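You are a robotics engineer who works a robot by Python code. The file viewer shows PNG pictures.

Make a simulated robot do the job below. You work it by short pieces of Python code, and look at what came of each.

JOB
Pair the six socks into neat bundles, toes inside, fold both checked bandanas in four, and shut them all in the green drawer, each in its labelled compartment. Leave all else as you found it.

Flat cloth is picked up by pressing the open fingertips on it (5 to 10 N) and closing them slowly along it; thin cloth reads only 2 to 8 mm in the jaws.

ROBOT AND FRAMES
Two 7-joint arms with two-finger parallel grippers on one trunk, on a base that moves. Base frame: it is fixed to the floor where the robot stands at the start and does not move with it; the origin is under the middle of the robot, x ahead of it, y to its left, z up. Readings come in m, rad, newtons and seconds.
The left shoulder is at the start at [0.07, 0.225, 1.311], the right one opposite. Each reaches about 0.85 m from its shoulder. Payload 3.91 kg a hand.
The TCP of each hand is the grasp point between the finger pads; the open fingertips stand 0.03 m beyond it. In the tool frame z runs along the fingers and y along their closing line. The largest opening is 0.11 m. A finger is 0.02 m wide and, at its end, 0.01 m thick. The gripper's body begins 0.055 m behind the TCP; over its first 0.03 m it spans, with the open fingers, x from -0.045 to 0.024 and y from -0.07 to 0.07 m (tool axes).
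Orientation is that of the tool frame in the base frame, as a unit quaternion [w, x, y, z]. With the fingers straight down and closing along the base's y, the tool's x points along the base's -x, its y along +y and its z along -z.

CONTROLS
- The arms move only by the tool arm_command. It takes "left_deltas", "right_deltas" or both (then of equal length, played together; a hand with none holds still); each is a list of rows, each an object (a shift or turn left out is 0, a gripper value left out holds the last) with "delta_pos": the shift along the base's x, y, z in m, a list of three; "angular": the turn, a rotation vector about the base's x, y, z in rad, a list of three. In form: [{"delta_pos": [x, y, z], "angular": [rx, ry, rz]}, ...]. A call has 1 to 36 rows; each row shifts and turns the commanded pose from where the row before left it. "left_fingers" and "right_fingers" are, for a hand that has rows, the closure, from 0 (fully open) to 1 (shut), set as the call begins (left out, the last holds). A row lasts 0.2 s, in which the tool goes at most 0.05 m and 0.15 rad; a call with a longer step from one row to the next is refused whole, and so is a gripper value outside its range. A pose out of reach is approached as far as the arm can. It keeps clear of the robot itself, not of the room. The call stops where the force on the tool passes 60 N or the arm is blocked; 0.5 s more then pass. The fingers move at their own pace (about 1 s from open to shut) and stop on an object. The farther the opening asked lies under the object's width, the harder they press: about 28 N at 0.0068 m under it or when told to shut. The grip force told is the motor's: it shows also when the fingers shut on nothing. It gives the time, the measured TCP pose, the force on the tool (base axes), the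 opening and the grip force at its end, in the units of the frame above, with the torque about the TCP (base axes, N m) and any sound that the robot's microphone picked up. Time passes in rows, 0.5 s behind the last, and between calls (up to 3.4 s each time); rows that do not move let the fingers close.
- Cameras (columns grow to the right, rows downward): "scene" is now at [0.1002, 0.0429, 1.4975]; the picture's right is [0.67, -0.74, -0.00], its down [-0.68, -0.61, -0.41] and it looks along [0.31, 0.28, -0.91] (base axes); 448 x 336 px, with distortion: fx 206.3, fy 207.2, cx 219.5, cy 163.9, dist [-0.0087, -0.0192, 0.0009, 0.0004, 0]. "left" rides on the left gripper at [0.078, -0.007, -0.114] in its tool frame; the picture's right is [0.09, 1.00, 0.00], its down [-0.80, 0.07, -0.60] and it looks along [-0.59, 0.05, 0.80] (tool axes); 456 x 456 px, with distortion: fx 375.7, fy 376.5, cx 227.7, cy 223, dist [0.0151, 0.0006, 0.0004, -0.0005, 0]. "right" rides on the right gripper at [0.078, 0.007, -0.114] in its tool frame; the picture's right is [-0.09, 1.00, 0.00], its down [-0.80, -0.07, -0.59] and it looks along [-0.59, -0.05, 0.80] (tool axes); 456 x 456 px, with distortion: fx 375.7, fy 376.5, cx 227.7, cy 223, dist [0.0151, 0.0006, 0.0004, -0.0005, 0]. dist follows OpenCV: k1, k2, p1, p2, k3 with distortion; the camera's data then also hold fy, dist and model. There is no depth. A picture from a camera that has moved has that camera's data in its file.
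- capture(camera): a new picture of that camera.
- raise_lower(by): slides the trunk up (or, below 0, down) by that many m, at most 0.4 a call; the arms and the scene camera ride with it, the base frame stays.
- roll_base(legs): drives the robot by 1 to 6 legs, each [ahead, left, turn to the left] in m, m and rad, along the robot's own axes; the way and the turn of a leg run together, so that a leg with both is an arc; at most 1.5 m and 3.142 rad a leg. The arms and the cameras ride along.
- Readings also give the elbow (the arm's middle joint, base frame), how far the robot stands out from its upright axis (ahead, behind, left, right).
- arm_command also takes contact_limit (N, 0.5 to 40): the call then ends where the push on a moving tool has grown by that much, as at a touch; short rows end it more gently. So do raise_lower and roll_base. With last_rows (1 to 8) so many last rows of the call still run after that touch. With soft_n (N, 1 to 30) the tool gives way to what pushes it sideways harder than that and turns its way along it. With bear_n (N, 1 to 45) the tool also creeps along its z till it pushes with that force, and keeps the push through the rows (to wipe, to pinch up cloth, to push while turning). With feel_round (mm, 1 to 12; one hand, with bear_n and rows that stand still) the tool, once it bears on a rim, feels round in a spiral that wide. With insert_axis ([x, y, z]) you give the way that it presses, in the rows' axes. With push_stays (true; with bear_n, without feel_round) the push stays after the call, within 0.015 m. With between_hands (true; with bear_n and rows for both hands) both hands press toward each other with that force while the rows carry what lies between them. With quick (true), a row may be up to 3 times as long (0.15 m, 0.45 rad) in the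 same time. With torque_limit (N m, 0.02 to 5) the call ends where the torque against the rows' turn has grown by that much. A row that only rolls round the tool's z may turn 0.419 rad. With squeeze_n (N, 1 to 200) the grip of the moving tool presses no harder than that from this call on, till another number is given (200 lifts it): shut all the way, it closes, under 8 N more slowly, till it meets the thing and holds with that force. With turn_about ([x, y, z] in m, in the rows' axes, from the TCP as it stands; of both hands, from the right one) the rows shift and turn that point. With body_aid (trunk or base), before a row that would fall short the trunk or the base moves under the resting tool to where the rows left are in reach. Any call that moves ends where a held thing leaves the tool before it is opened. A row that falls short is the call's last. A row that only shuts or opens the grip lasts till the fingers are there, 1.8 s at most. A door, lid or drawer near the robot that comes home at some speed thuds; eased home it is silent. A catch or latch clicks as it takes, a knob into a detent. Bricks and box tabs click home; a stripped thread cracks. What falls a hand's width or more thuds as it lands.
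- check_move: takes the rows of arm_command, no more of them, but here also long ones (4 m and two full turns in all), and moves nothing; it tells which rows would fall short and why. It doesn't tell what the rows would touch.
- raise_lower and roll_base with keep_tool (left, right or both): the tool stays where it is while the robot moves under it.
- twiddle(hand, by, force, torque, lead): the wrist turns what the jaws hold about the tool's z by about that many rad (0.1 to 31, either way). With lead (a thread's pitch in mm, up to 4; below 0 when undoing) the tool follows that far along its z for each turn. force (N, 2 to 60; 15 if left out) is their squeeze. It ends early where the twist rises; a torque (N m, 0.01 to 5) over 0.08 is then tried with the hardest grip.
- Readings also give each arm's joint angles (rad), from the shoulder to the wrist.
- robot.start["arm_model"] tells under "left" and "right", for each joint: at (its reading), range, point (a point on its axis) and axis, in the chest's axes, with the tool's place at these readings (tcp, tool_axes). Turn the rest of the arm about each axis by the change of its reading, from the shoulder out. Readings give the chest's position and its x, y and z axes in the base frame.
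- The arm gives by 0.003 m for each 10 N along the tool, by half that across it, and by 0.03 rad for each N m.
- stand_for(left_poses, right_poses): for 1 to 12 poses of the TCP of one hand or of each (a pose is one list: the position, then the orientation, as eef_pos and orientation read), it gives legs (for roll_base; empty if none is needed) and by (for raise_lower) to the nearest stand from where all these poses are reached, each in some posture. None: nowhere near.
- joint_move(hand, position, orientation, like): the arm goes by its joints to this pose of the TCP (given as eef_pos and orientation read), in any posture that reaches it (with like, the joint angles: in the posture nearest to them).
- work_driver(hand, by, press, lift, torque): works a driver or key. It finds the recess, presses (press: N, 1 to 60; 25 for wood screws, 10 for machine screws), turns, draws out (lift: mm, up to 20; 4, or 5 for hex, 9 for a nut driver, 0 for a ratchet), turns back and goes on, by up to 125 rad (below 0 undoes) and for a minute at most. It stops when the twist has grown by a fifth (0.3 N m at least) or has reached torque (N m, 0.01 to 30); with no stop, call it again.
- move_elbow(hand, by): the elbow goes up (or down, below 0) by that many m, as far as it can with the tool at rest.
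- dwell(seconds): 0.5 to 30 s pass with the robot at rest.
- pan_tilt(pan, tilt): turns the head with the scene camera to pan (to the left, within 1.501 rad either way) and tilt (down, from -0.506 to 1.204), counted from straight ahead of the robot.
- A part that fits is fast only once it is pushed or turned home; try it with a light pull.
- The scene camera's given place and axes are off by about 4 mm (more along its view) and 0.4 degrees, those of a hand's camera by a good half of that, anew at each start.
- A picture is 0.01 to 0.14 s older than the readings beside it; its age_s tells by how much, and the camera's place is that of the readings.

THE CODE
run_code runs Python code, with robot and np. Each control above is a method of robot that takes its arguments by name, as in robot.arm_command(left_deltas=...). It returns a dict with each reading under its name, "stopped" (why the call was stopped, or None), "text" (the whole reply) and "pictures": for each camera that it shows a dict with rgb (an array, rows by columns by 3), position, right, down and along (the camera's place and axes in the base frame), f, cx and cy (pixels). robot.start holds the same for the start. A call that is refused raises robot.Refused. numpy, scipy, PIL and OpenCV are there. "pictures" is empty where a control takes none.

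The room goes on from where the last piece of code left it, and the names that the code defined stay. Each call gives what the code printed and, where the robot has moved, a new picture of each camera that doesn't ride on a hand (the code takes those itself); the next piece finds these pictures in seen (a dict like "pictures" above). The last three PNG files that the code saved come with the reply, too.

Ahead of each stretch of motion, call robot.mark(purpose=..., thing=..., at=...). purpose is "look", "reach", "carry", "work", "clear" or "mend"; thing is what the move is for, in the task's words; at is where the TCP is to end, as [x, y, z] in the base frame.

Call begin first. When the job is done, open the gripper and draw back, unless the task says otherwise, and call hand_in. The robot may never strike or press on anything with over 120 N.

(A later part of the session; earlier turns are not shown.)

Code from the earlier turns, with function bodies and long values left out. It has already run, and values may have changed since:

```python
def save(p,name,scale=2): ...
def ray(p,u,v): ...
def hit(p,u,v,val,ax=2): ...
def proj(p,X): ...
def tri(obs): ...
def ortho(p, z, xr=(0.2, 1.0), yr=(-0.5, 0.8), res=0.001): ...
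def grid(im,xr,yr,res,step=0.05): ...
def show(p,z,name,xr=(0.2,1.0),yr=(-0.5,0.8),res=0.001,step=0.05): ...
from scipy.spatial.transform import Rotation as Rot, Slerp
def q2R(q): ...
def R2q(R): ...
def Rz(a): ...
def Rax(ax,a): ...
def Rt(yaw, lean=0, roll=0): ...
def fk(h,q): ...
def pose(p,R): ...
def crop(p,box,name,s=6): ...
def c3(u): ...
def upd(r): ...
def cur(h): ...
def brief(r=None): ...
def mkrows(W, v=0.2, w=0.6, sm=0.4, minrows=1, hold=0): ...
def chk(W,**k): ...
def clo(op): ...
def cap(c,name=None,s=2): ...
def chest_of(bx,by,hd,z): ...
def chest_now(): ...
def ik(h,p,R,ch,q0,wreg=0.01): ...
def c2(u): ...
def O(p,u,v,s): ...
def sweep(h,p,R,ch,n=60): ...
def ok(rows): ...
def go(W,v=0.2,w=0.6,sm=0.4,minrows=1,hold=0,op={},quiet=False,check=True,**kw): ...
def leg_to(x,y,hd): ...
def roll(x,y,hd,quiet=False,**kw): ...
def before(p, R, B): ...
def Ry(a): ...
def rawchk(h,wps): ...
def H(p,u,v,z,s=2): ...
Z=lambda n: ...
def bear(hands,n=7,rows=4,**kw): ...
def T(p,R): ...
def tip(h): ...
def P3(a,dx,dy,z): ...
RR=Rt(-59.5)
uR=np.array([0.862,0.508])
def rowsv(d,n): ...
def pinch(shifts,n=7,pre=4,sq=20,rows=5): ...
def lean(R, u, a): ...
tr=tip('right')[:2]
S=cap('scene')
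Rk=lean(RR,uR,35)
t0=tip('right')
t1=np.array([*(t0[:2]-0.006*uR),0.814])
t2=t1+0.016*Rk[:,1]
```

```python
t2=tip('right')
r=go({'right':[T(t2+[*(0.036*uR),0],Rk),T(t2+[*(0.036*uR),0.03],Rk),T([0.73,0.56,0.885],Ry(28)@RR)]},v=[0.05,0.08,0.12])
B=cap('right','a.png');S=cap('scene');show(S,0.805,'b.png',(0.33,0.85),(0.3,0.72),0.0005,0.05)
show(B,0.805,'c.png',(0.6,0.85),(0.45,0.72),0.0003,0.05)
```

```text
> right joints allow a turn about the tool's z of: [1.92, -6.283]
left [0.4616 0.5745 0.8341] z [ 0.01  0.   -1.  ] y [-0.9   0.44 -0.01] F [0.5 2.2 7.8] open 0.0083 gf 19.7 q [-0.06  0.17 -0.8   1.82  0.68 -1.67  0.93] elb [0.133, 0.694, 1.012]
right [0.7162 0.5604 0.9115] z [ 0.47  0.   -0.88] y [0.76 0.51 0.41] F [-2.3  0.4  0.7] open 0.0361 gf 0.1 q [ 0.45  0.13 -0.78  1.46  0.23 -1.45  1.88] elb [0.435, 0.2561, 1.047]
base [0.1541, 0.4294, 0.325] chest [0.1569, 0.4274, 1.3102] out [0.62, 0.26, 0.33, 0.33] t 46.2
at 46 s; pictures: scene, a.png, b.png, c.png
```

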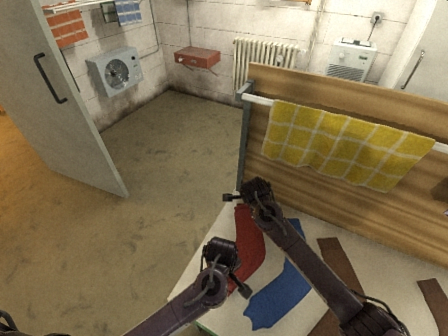

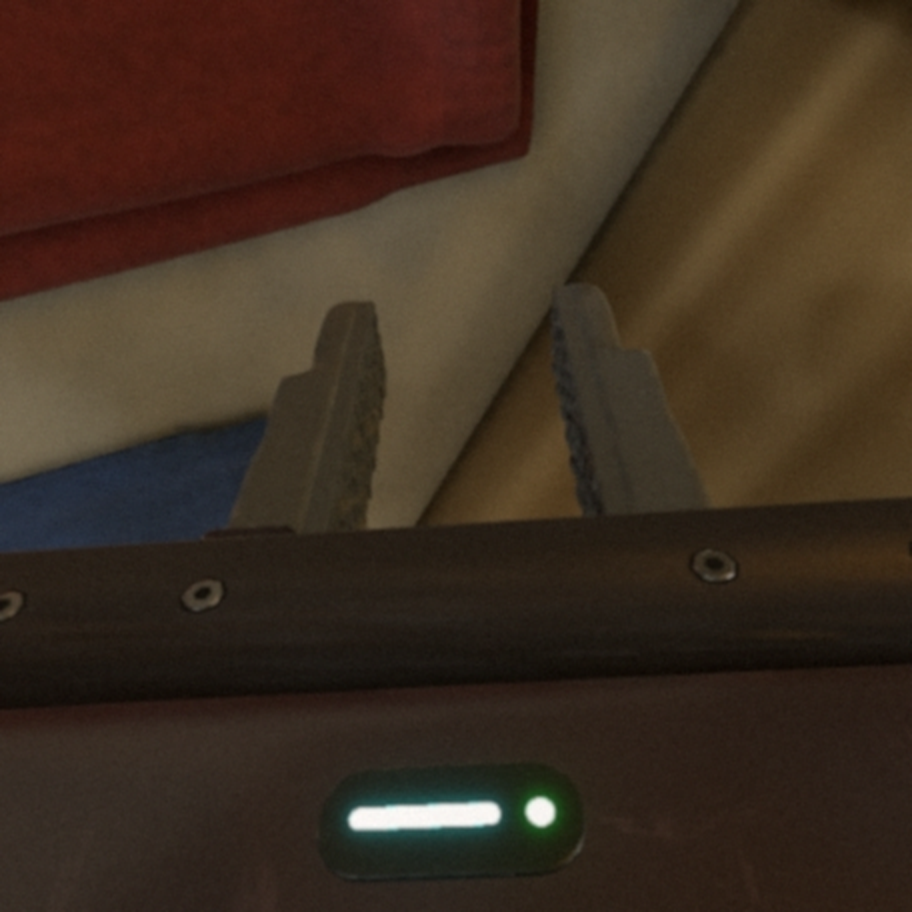

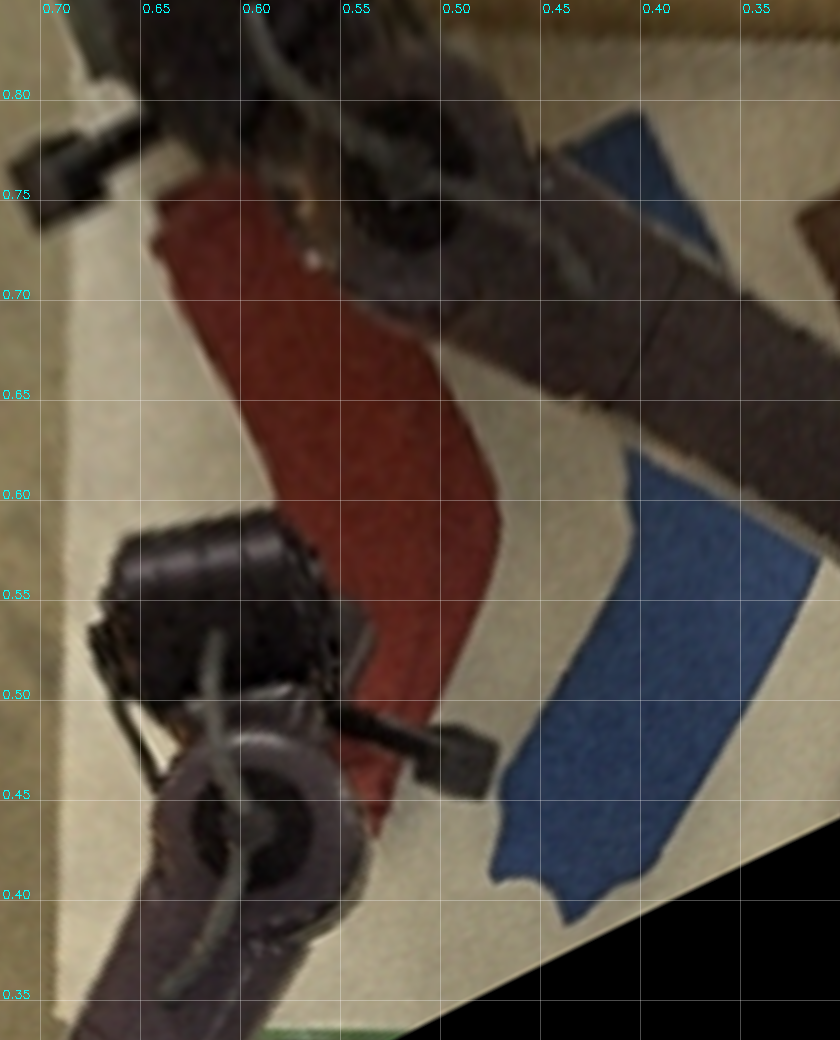

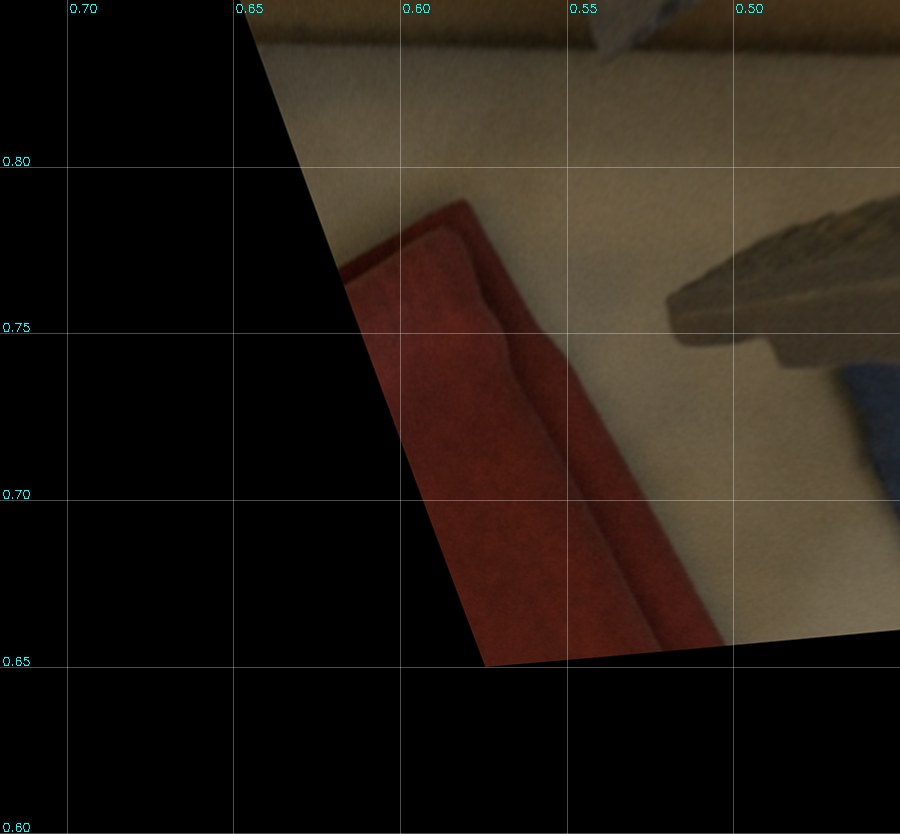

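```python
robot.mark(purpose='work',thing='fold the red toes onto the leg',at=[0.62,0.574,0.85])
t0=tip('left');d=np.array([-0.044,0.004,0])
a=t0+d;b=np.array([0.620,0.574,0.820]);Fp=np.array([0.527,0.541,0.805])
def mid(s,z,bow=0.02): 
    p=a+(b-a)*s;p[1]-=bow*np.sin(np.pi*s);p[2]=z;return p
WL=[T(t0+d*0.15+[0,0,0.008],Rt(64)),T(a+[0,0,0.010],Rt(66)),T(mid(0.12,0.855),Ry(4)@Rt(72)),T(mid(0.35,0.888),Ry(8)@Rt(84)),T(mid(0.6,0.892),Ry(8)@Rt(98)),T(mid(0.87,0.862),Ry(4)@Rt(112)),T(b,Rt(120))]
Rw=Ry(26)@RR
WR=[T([0.725,0.545,0.887],Rw),T([0.71,0.47,0.89],Rw),T([0.70,0.40,0.89],Rw),T([0.69,0.35,0.89],Rw),(None,None)]
r=go({'left':WL,'right':WR},v=0.11)
A=cap('left','a.png');S=cap('scene');show(S,0.805,'b.png',(0.33,0.85),(0.3,0.72),0.0005,0.05)
```

```text
CHECK: left hand would fall short: row 18, 19, 20 (row 18: the arm would meet the robot's body; short by 0.008 m and 0.017 rad; the last pose is in reach with the trunk moved by -0.35 m; with body_aid the robot looks for a place from which the rows are in reach)
Traceback (most recent call last):
  File "code27", line 10, in <module>
    r=go({'left':WL,'right':WR},v=0.11)
  File "code10", line 9, in go
    if check and not ok(rows): raise RuntimeError('not moved')
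                               ^^^^^^^^^^^^^^^^^^^^^^^^^^^^^^^
RuntimeError: not moved
at 46 s; pictures: scene
```

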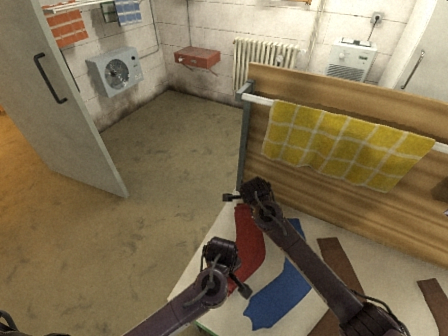

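```python
def mkWL(l,yaw=120):
    k=(yaw-66)/54
    return [T(t0+d*0.15+[0,0,0.008],Rt(64)),T(a+[0,0,0.010],Rt(66)),T(mid(0.12,0.855),Ry(4)@Rt(66+6*k)),T(mid(0.35,0.888),Ry(8)@Rt(66+18*k)),T(mid(0.6,0.892),Ry(max(8,l))@Rt(66+32*k)),T(mid(0.87,0.862),Ry(max(4,l))@Rt(66+46*k)),T(b,Ry(l)@Rt(yaw))]
WR2=[T([0.725,0.545,0.887],Rw),T([0.71,0.47,0.89],Rw),T([0.70,0.40,0.89],Rw),T([0.69,0.33,0.89],Rw),T([0.68,0.27,0.89],Rw)]
for l in [0,10,20]:
    for w in [WR,WR2]:
        chk({'left':mkWL(l),'right':w},v=0.11)
```

```text
20 rows: left hand would fall short: row 18, 19, 20 (row 18: the arm would meet the robot's body; short by 0.008 m and 0.017 rad; the last pose is in reach with the trunk moved by -0.35 m; with body_aid the robot looks for a place from which the rows are in reach)
21 rows: left hand would fall short: row 19, 20, 21 (row 19: the arm would meet the robot's body; short by 0.008 m and 0.017 rad; the last pose is in reach with the trunk moved by -0.35 m; with body_aid the robot looks for a place from which the rows are in reach)
20 rows: every row is in reach
21 rows: every row is in reach
20 rows: every row is in reach
21 rows: every row is in reach
at 46 s; pictures: scene
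```

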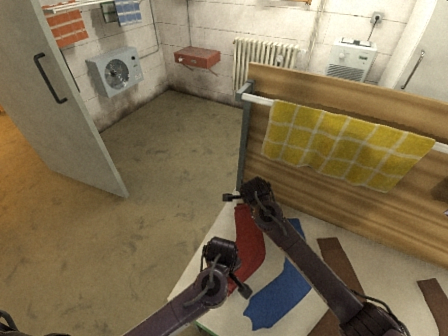

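```python
robot.mark(purpose='work',thing='fold the red toes onto the leg',at=[0.615,0.574,0.85])
r=go({'left':mkWL(11),'right':WR2},v=0.11)
A=cap('left','a.png');S=cap('scene');show(S,0.805,'b.png',(0.33,0.85),(0.3,0.72),0.0005,0.05)
```

```text
> left joints allow a turn about the tool's z of: [6.283, -0.349]
  > right joints allow a turn about the tool's z of: [2.618, -6.283]
left [0.6132 0.5744 0.8469] z [ 0.19 -0.01 -0.98] y [-0.86 -0.49 -0.16] F [1.7 1.  1. ] open 0.0075 gf 22.0 q [ 0.17 -0.11 -0.59  1.47  0.41 -1.47  1.95] elb [0.225, 0.642, 1.02]
right [0.6674 0.2701 0.9169] z [ 0.44 -0.   -0.9 ] y [0.77 0.51 0.38] F [-1.4  0.   0.4] open 0.0361 gf 0.2 q [-0.29  0.06  0.15  2.1  -0.   -1.38  1.27] elb [0.236, 0.193, 1.018]
base [0.1541, 0.4294, 0.325] chest [0.1572, 0.4263, 1.3102] out [0.53, 0.26, 0.28, 0.35] t 52.0
at 53 s; pictures: scene, a.png, b.png
```

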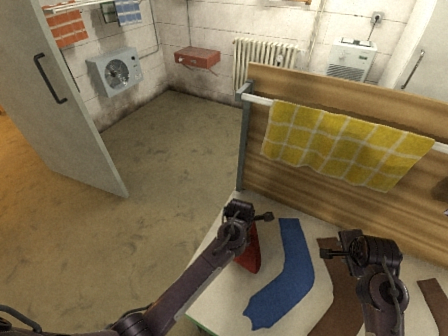

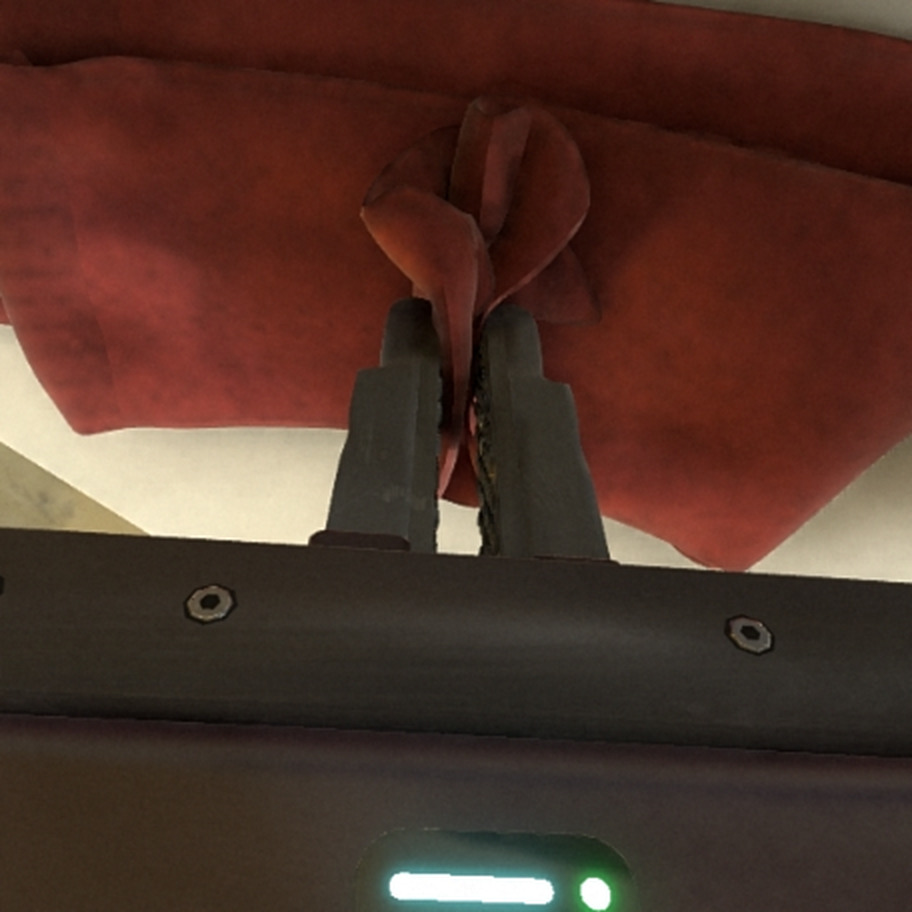

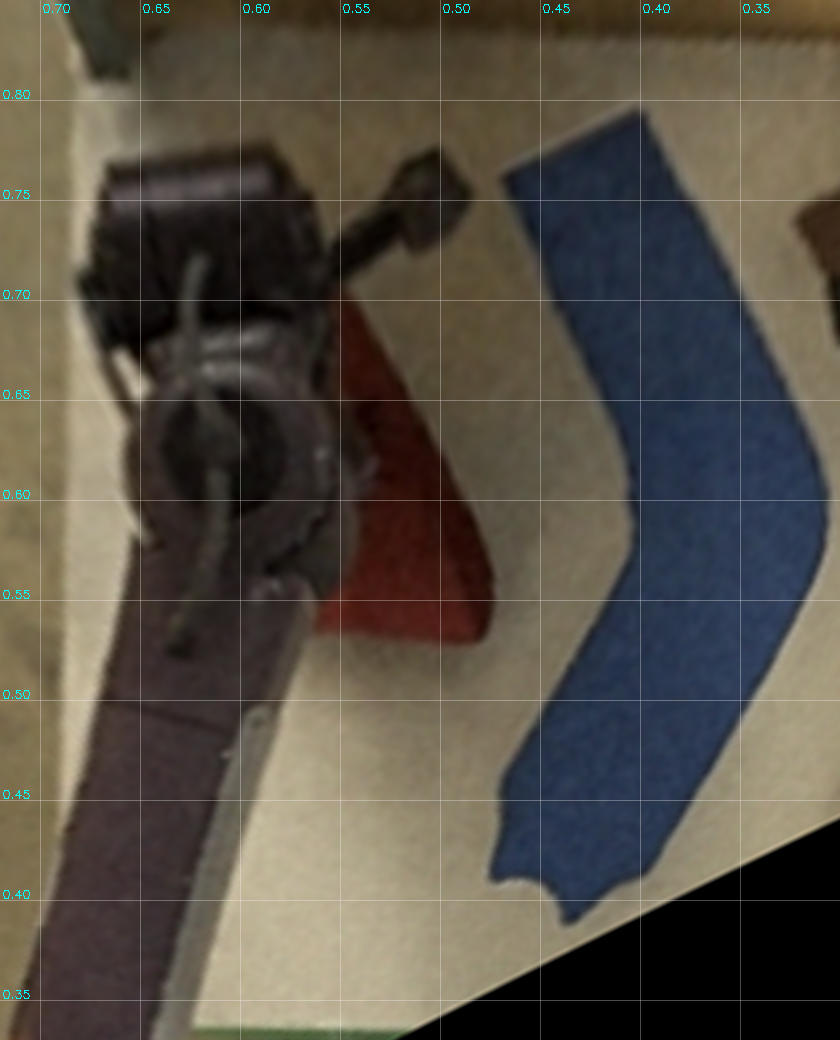

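```python
robot.mark(purpose='clear',thing='red toes',at=[0.46,0.70,0.92])
t0=tip('left');Rn=cur('left')[1]
r=go({'left':[T(t0+[0,0,0.002],Rn)]},minrows=3,sm=0.2,op={'left':0.034},quiet=True)
robot.mark(purpose='reach',thing='cuffs of the red pair',at=[0.70,0.57,0.90])
r=go({'left':[T(t0+[-0.005,0,0.055],Rn),T([0.55,0.65,0.885],Ry(10)@Rt(100)),T([0.48,0.70,0.885],Ry(10)@Rt(75))],
      'right':[T([0.685,0.29,0.89],Rw),T([0.70,0.37,0.885],Rw),T([0.715,0.44,0.88],Rw)]},v=0.15)
S=cap('scene');show(S,0.806,'b.png',(0.45,0.85),(0.35,0.72),0.0004,0.05)
show(A,0.806,'a.png',(0.45,0.85),(0.35,0.72),0.0004,0.05)
A=cap('left','c.png')
```

```text
> left joints allow a turn about the tool's z of: [0.873, -2.618]
  > right joints allow a turn about the tool's z of: [2.618, -6.283]
left [0.4753 0.7001 0.9153] z [ 0.17 -0.   -0.99] y [-0.95  0.26 -0.17] F [ 0.7  0.7 -2.2] open 0.0346 gf 0.0 q [-0.25  0.03 -0.19  2.13  0.04 -1.7   1.12] elb [0.095, 0.648, 1.014]
right [0.7017 0.4404 0.9071] z [ 0.44  0.   -0.9 ] y [0.77 0.51 0.38] F [-1.1 -0.5 -0.2] open 0.0361 gf 0.0 q [ 0.14  0.28 -0.51  1.78  0.25 -1.46  1.64] elb [0.37, 0.184, 1.024]
base [0.1541, 0.4294, 0.325] chest [0.157, 0.4274, 1.3096] out [0.56, 0.26, 0.28, 0.37] t 57.0
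at 57 s; pictures: scene, b.png, a.png, c.png
```

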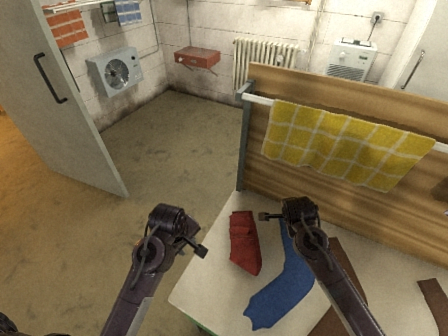

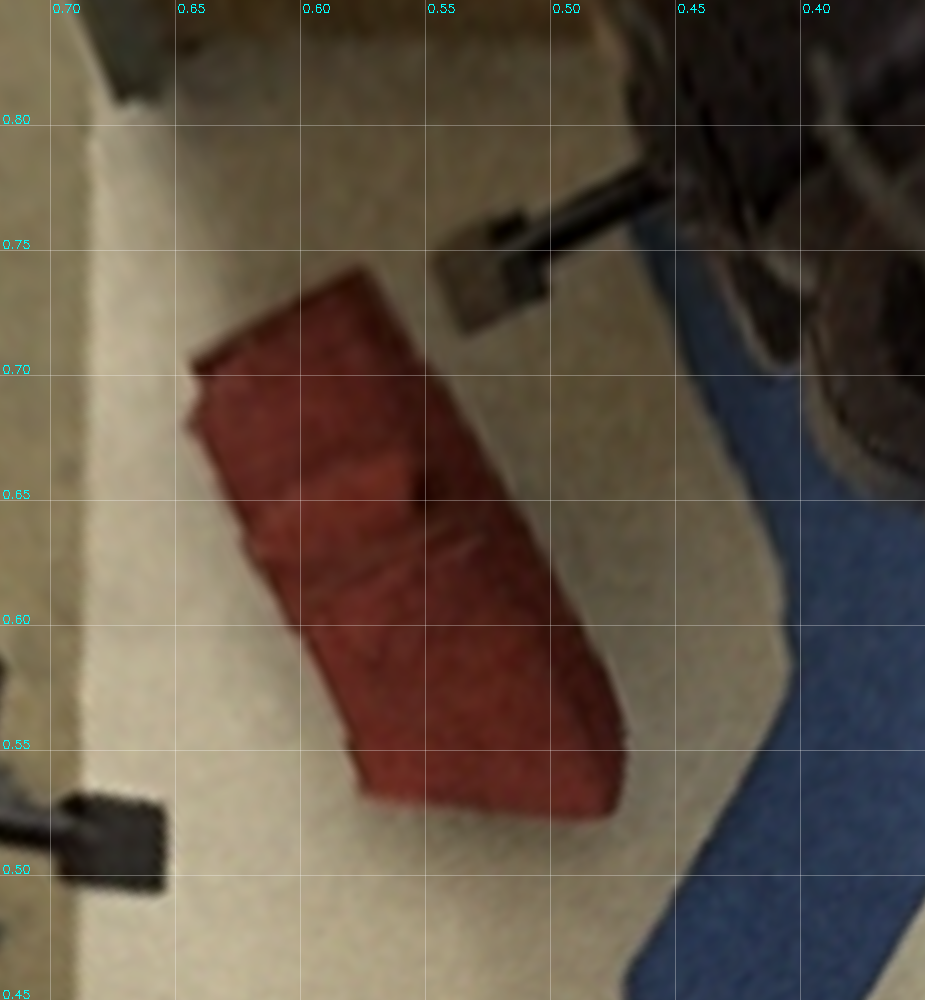

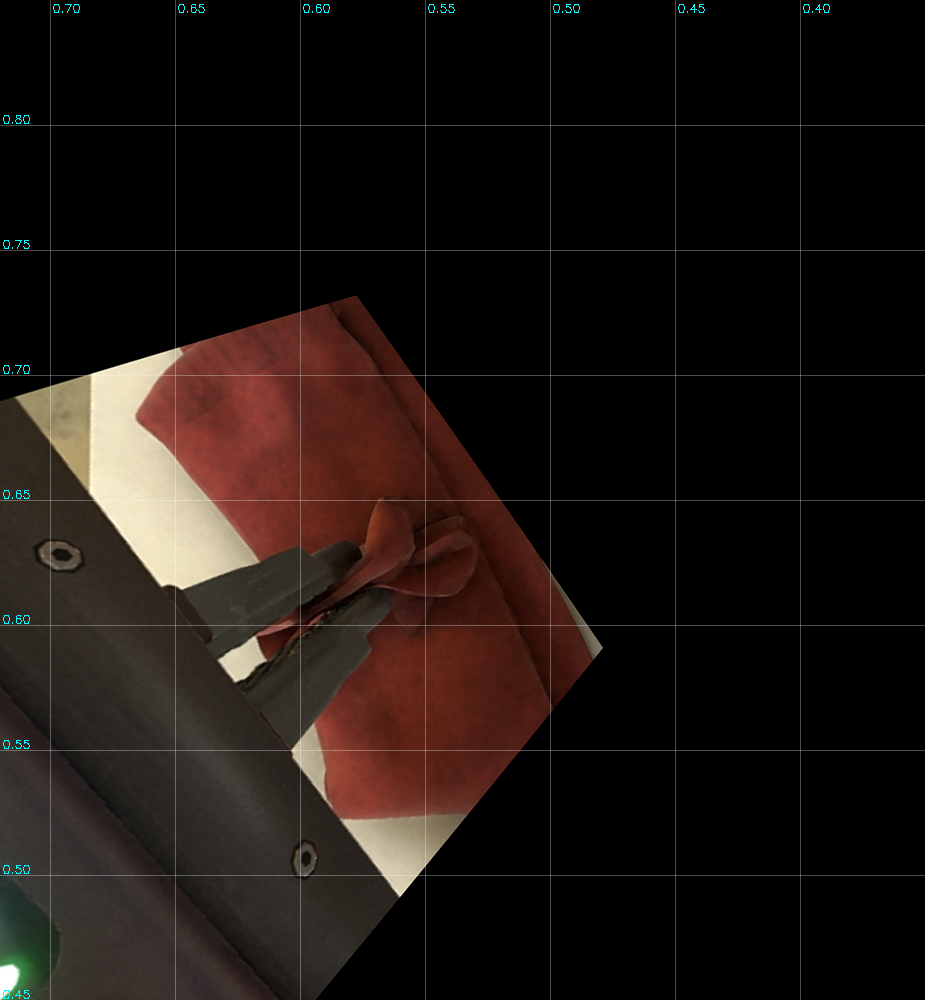

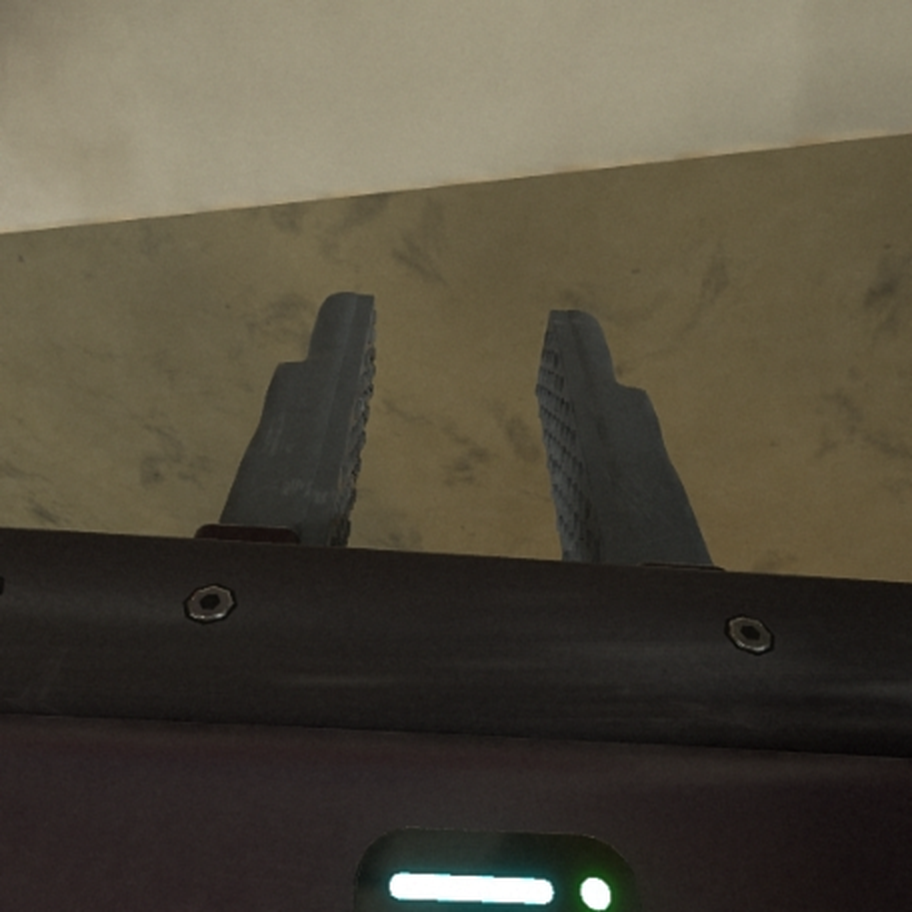

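```python
c=np.array([0.725,0.610])-0.025*uR
robot.mark(purpose='reach',thing='cuffs of the red pair',at=[float(c[0]),float(c[1]),0.834])
r=go({'right':[T([0.712,0.56,0.872],Ry(12)@RR),T([*c,0.845],Ry(2)@RR)]},v=0.15,op={'right':0.042})
B=cap('right','a.png');show(B,0.804,'b.png',(0.6,0.8),(0.5,0.70),0.00025,0.02)
```

```text
> right joints allow a turn about the tool's z of: [0.0, -6.283]
left [0.4748 0.7006 0.9151] z [ 0.17 -0.01 -0.99] y [-0.95  0.26 -0.17] F [ 1.   0.9 -2.4] open 0.0346 gf 0.1 q [-0.26  0.03 -0.19  2.13  0.04 -1.7   1.12] elb [0.093, 0.648, 1.015]
right [0.7019 0.5984 0.8749] z [ 0.03 -0.   -1.  ] y [0.86 0.5  0.02] F [-0.1 -0.1  1.2] open 0.0421 gf 0.2 q [ 0.54 -0.2  -0.36  1.04 -0.07 -1.6   1.84] elb [0.429, 0.352, 1.07]
base [0.1541, 0.4293, 0.325] chest [0.1574, 0.4286, 1.3102] out [0.63, 0.26, 0.29, 0.29] t 59.5
at 59 s; pictures: scene, a.png, b.png
```

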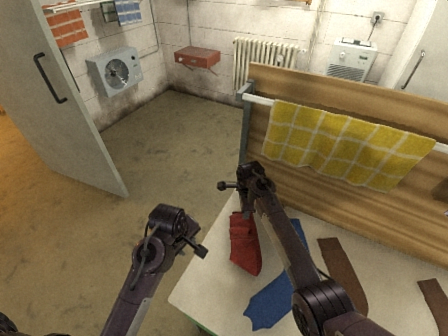

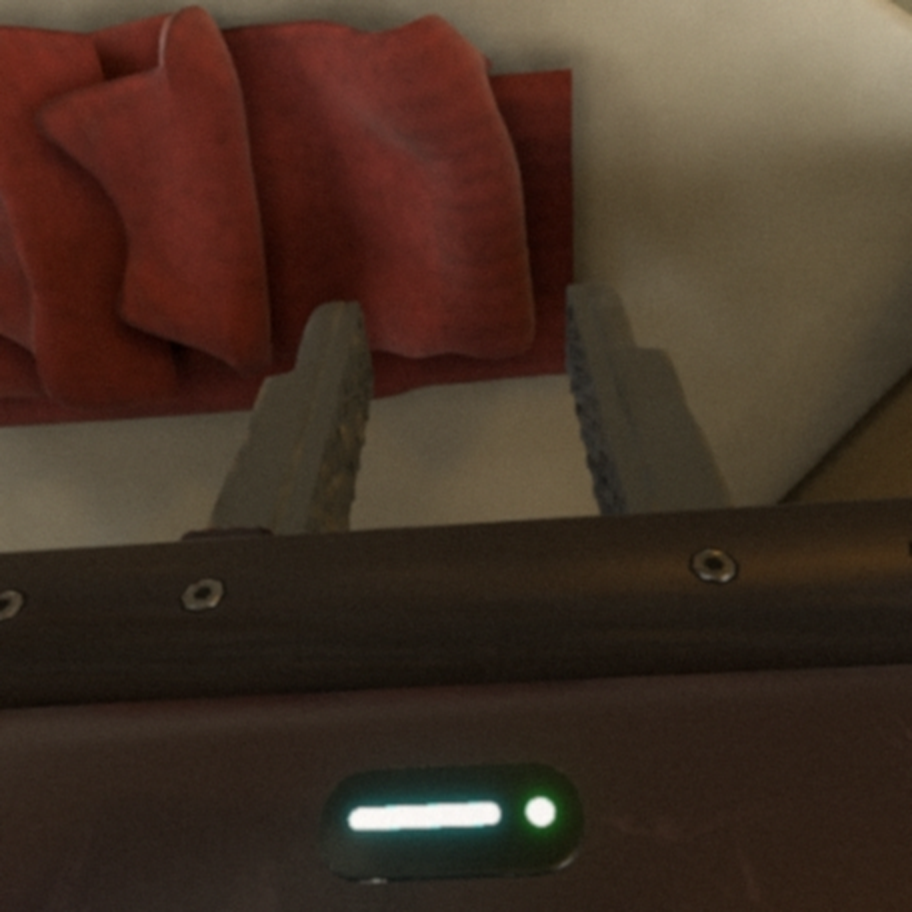

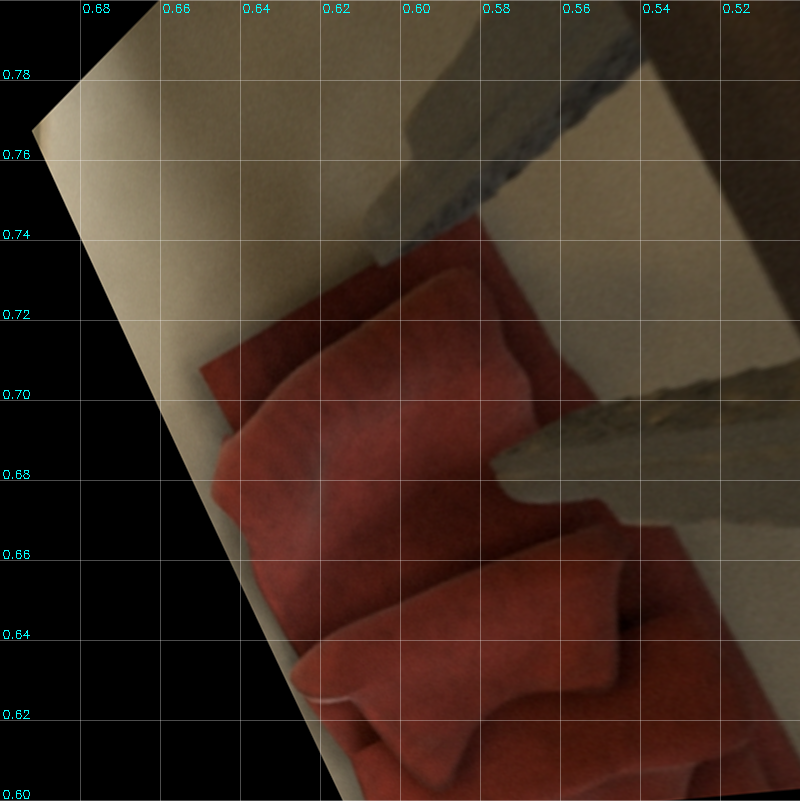

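```python
c=np.array([0.7275,0.6155])-0.0265*uR
r=go({'right':[T([*c,0.808],lean(RR,uR,-2))]},v=0.08,quiet=True)
r=pinch({'right':-0.012*uR},pre=4,rows=4)
B=cap('right','a.png')
```

```text
pressed [('right', array([0.7057, 0.6012, 0.8338]), [-0.6, -1.5, 5.0])]
  > right joints allow a turn about the tool's z of: [0.0, -6.109]
left [0.4748 0.7006 0.9151] z [ 0.17 -0.01 -0.99] y [-0.95  0.26 -0.17] F [ 0.9  0.6 -2.5] open 0.0346 gf 0.1 q [-0.25  0.03 -0.19  2.13  0.04 -1.7   1.12] elb [0.094, 0.648, 1.015]
right [0.6956 0.5955 0.8335] z [-0.02 -0.02 -1.  ] y [ 0.86  0.51 -0.03] F [ 0.3 -0.6  7.3] open 0.007 gf 10.1 q [ 0.58 -0.21 -0.33  0.87 -0.2  -1.51  1.94] elb [0.437, 0.356, 1.076]
base [0.1541, 0.4293, 0.325] chest [0.1566, 0.4283, 1.3098] out [0.63, 0.26, 0.29, 0.29] t 64.3
at 64 s; pictures: scene, a.png
```

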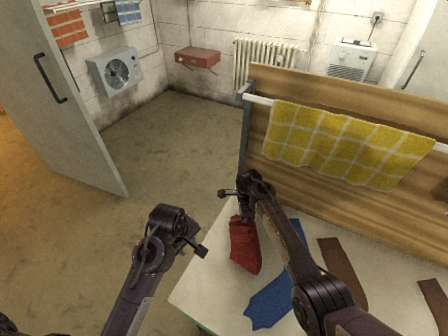

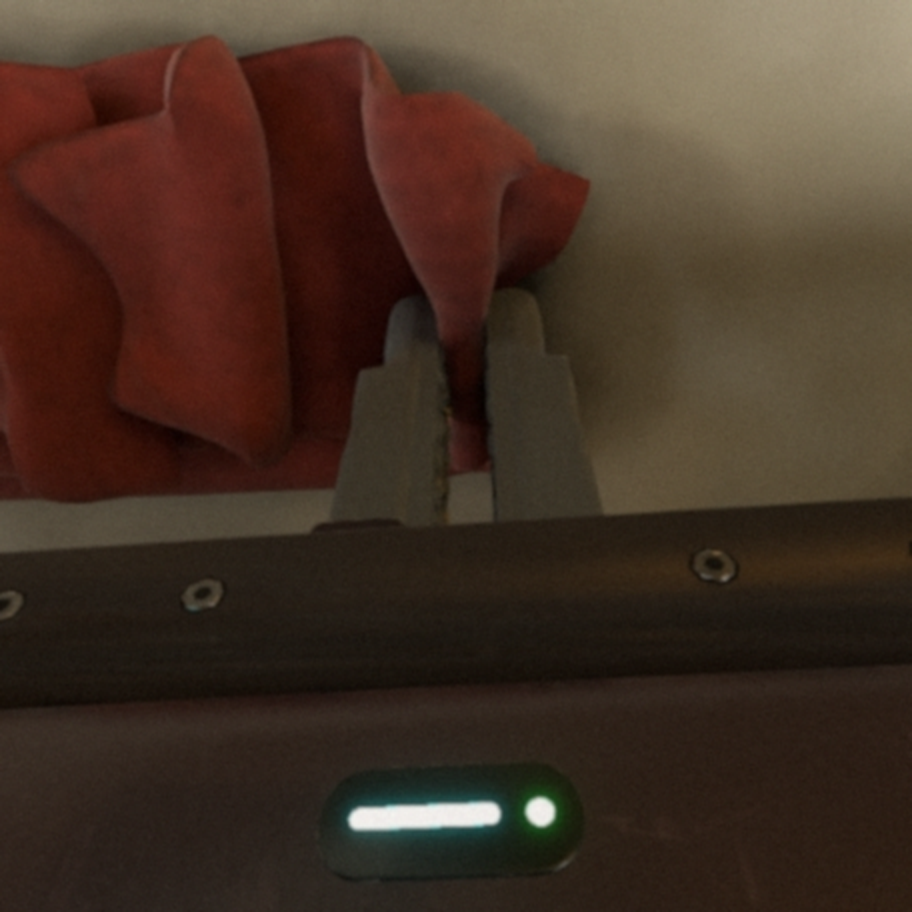

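```python
robot.mark(purpose='work',thing='fold the red cuffs over the toes',at=[0.565,0.533,0.86])
def Lr(yaw,a): 
    u=Rz(yaw+90)@np.array([1,0,0.]);return lean(Rt(yaw),u[:2],a)
WR=[T([0.688,0.591,0.845],Lr(-60,4)),T([0.657,0.577,0.874],Lr(-62,12)),T([0.615,0.558,0.872],Lr(-64,20)),T([0.587,0.544,0.850],Lr(-67,27)),T([0.578,0.540,0.834],Lr(-68,30))]
WL=[T([0.49,0.71,0.885],Ry(10)@Rt(62)),T([0.50,0.72,0.885],Ry(10)@Rt(49)),T([0.51,0.73,0.885],Ry(10)@Rt(36)),T([0.52,0.74,0.885],Ry(10)@Rt(25)),T([0.525,0.745,0.885],Ry(10)@Rt(18))]
r=go({'right':WR,'left':WL},v=0.08)
B=cap('right','a.png');S=cap('scene');show(S,0.81,'b.png',(0.45,0.85),(0.35,0.72),0.0004,0.05)
```

```text
CHECK: left hand would fall short: row 14 (row 14: the arm would meet the robot's body; short by 0.004 m and 0.07 rad; another posture of the arm reaches the last pose; with body_aid the robot looks for a place from which the rows are in reach)
Traceback (most recent call last):
  File "code33", line 7, in <module>
    r=go({'right':WR,'left':WL},v=0.08)
  File "code10", line 9, in go
    if check and not ok(rows): raise RuntimeError('not moved')
                               ^^^^^^^^^^^^^^^^^^^^^^^^^^^^^^^
RuntimeError: not moved
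at 65 s; pictures: scene
```

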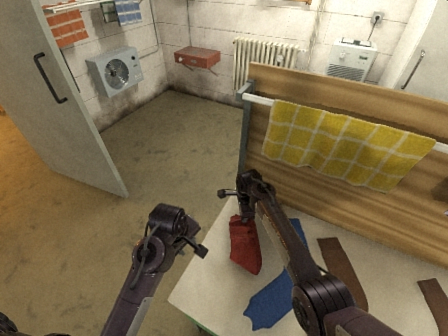

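```python
WL=[T([0.49,0.72,0.885],Ry(10)@Rt(64)),T([0.50,0.74,0.885],Ry(10)@Rt(53)),T([0.51,0.76,0.885],Ry(10)@Rt(42)),T([0.52,0.775,0.885],Ry(10)@Rt(33)),T([0.525,0.785,0.885],Ry(10)@Rt(27))]
r=go({'right':WR,'left':WL},v=0.08)
B=cap('right','a.png');S=cap('scene');show(S,0.81,'b.png',(0.45,0.85),(0.35,0.72),0.0004,0.05)
```

```text
CHECK: left hand would fall short: row 14 (row 14: the arm would meet the robot's body; short by 0.006 m and 0.052 rad; another posture of the arm reaches the last pose; with body_aid the robot looks for a place from which the rows are in reach)
Traceback (most recent call last):
  File "code34", line 3, in <module>
    r=go({'right':WR,'left':WL},v=0.08)
  File "code10", line 9, in go
    if check and not ok(rows): raise RuntimeError('not moved')
                               ^^^^^^^^^^^^^^^^^^^^^^^^^^^^^^^
RuntimeError: not moved
at 65 s; pictures: scene
```

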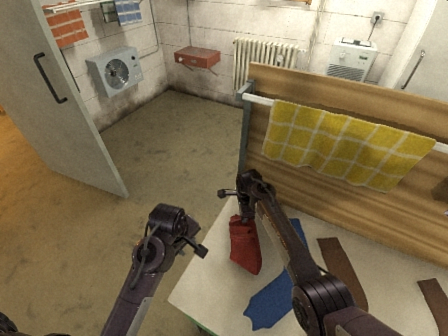

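```python
chk({'right':WR},v=0.08)
def lin(h,p,R,n):
    p0,R0_=cur(h);t0=p0+0.03*R0_[:,2];sl=Slerp([0,1],Rot.from_matrix([R0_,R]))
    return [T(t0+(np.array(p)-t0)*k/n,sl(k/n).as_matrix()) for k in range(1,n+1)]
for p,y in [([0.52,0.78,0.885],75),([0.52,0.78,0.885],45),([0.56,0.78,0.885],30),([0.50,0.85,0.885],30)]:
    chk({'right':WR,'left':lin('left',p,Ry(10)@Rt(y),5)},v=0.08)
```

```text
15 rows: every row is in reach
15 rows: every row is in reach
15 rows: every row is in reach
15 rows: every row is in reach
16 rows: left hand would fall short: row 13, 14, 15, 16 (row 13: the arm would meet the robot's body; short by 0.012 m and 0.07 rad; another posture of the arm reaches the last pose; with body_aid the robot looks for a place from which the rows are in reach)
at 65 s; pictures: scene
```

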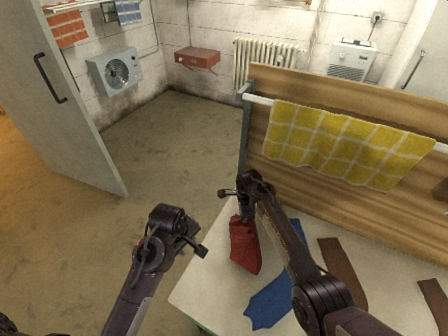

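```python
r=go({'right':WR,'left':lin('left',[0.56,0.78,0.885],Ry(10)@Rt(30),5)},v=0.08)
B=cap('right','a.png');S=cap('scene');show(S,0.81,'b.png',(0.45,0.85),(0.35,0.72),0.0004,0.05)
```

```text
> left joints allow a turn about the tool's z of: [0.0, -3.665]
  > right joints allow a turn about the tool's z of: [1.745, -6.283]
left [0.5552 0.7792 0.9146] z [ 0.18  0.01 -0.98] y [-0.49  0.87 -0.08] F [-0.3  0.8 -1.2] open 0.0346 gf 0.0 q [ 0.07 -0.1   0.09  1.81 -0.26 -1.71  0.37] elb [0.196, 0.65, 1.013]
right [0.5636 0.5343 0.8573] z [ 0.46  0.19 -0.87] y [0.81 0.32 0.5 ] F [ 0.9 -1.4  1.7] open 0.006 gf 19.0 q [ 0.22  0.46 -1.08  1.86  0.18 -1.29  2.48] elb [0.395, 0.147, 1.042]
base [0.1541, 0.4293, 0.325] chest [0.1573, 0.4278, 1.3096] out [0.53, 0.26, 0.28, 0.42] t 68.7
at 69 s; pictures: scene, a.png, b.png
```

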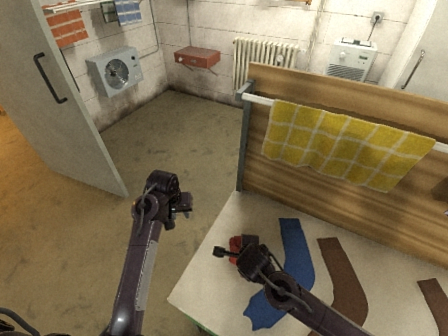

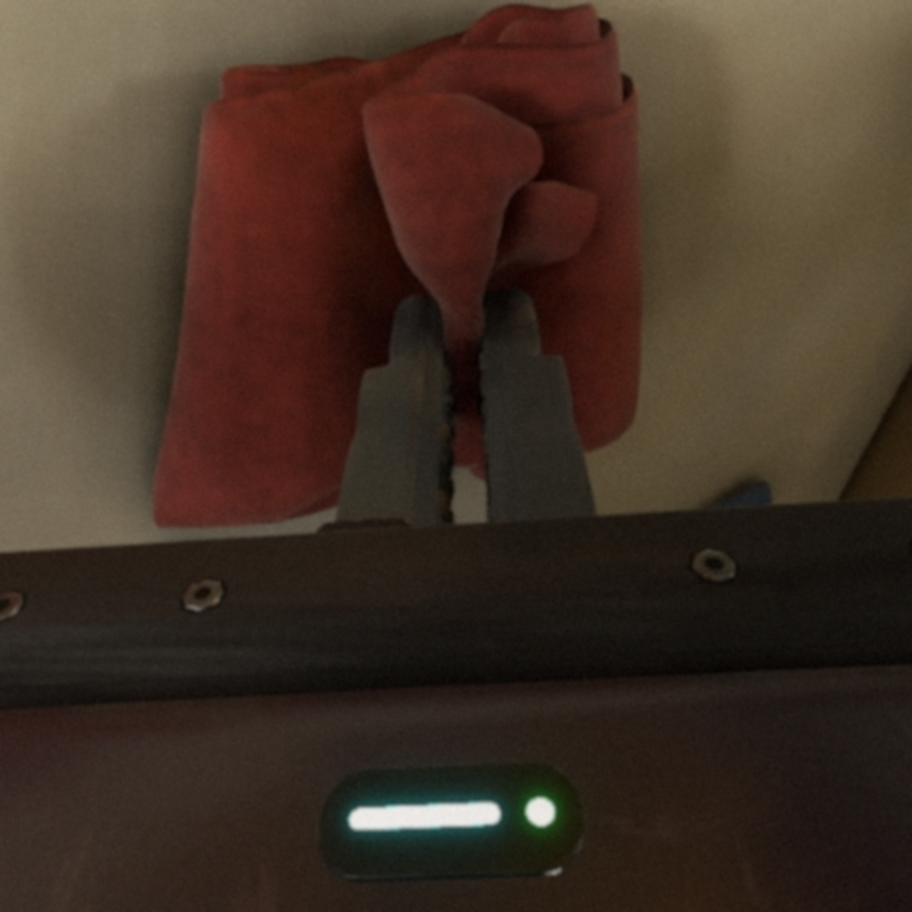

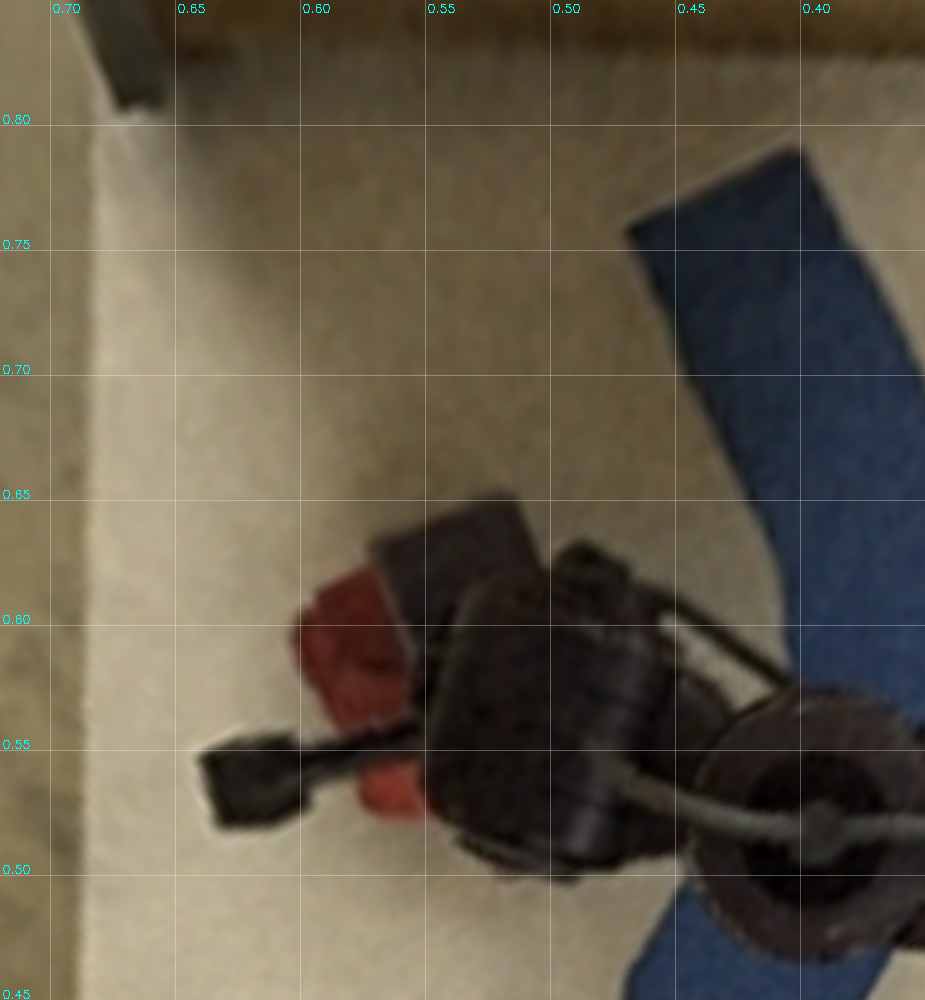

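```python
Rk=cur('right')[1]
r=go({'right':[T([0.569,0.543,0.830],Rk)]},v=0.04,quiet=True)
robot.mark(purpose='clear',thing='red bundle',at=[0.52,0.52,0.89])
r=go({'right':[T([0.566,0.542,0.837],Rk)]},v=0.04,sm=0.2,minrows=3,op={'right':0.034})
B=cap('right','a.png')
```

```text
> right joints allow a turn about the tool's z of: [1.92, -6.283]
left [0.5552 0.7792 0.9146] z [ 0.18  0.01 -0.98] y [-0.49  0.87 -0.08] F [-0.6  0.5 -1.1] open 0.0346 gf 0.0 q [ 0.07 -0.1   0.09  1.81 -0.26 -1.71  0.37] elb [0.196, 0.65, 1.013]
right [0.5525 0.5369 0.8627] z [ 0.46  0.19 -0.87] y [0.81 0.32 0.5 ] F [-0.3 -0.1 -1.1] open 0.0341 gf 0.0 q [ 0.24  0.47 -1.13  1.88  0.21 -1.32  2.49] elb [0.4, 0.147, 1.044]
base [0.1541, 0.4294, 0.325] chest [0.1573, 0.4278, 1.3096] out [0.53, 0.26, 0.28, 0.42] t 71.0
at 71 s; pictures: scene, a.png
```

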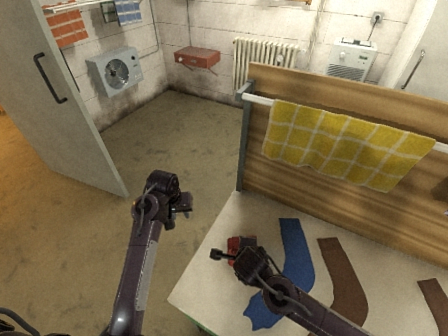

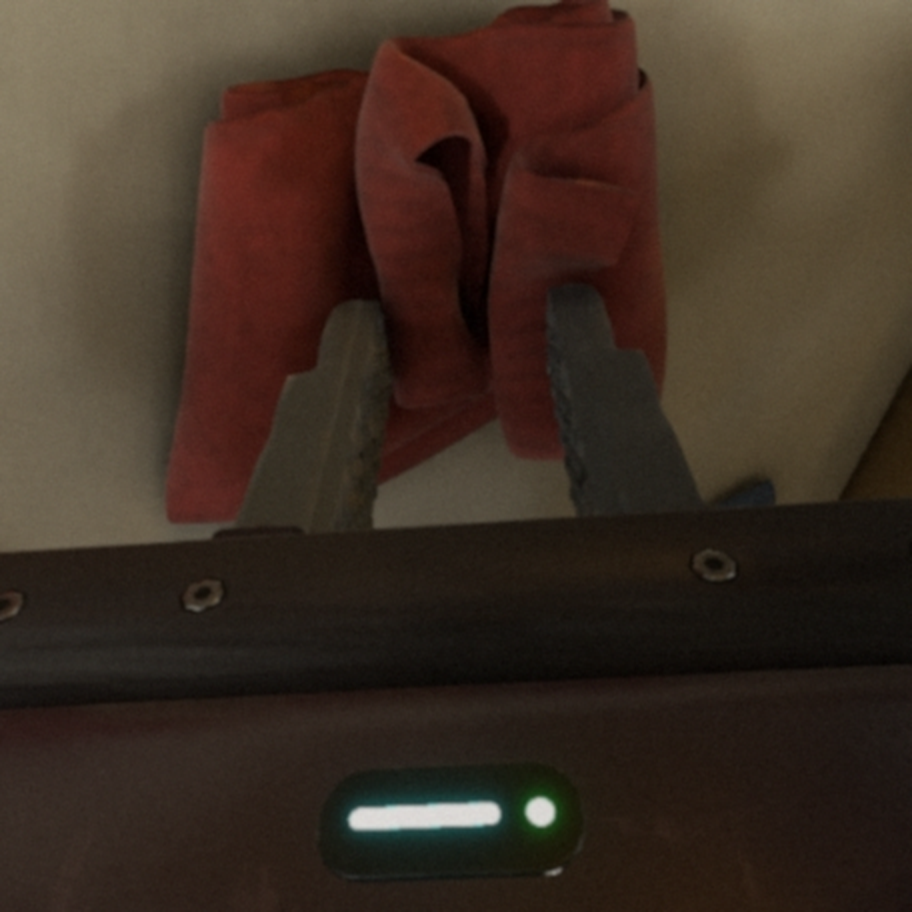

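```python
for z in [0.82,0.83,0.84,0.85]:
    a_,b_=H(B,520,165,z),H(B,530,458,z)
    print(z,a_,b_,round(np.linalg.norm(a_-b_),4),'edge',H(B,632,190,z)[:2],H(B,615,263,z)[:2],'far',H(B,660,250,z)[:2],'inner cuff',H(B,365,200,z)[:2],'heel fold',H(B,190,300,z)[:2])
S=cap('scene');crop(S,(205,215,285,295),'b.png',10)
print(S['position'])
```

```text
0.82 [0.5832 0.5783 0.82  ] [0.6135 0.5016 0.82  ] 0.0825 edge [0.6188 0.5782] [0.6212 0.5598] far [0.6358 0.5649] inner cuff [0.5474 0.5655] heel fold [0.5146 0.5416]
0.83 [0.5759 0.5791 0.83  ] [0.6041 0.5077 0.83  ] 0.0768 edge [0.609 0.579] [0.6113 0.5619] far [0.6248 0.5666] inner cuff [0.5425 0.5672] heel fold [0.512  0.5449]
0.84 [0.5686 0.5799 0.84  ] [0.5947 0.5138 0.84  ] 0.0711 edge [0.5992 0.5798] [0.6013 0.564 ] far [0.6139 0.5683] inner cuff [0.5376 0.5688] heel fold [0.5094 0.5483]
0.85 [0.5612 0.5807 0.85  ] [0.5853 0.5199 0.85  ] 0.0655 edge [0.5894 0.5806] [0.5914 0.5661] far [0.6029 0.5701] inner cuff [0.5328 0.5705] heel fold [0.5068 0.5516]
[0.2788 0.4814 1.5229]
at 75 s; pictures: b.png
```

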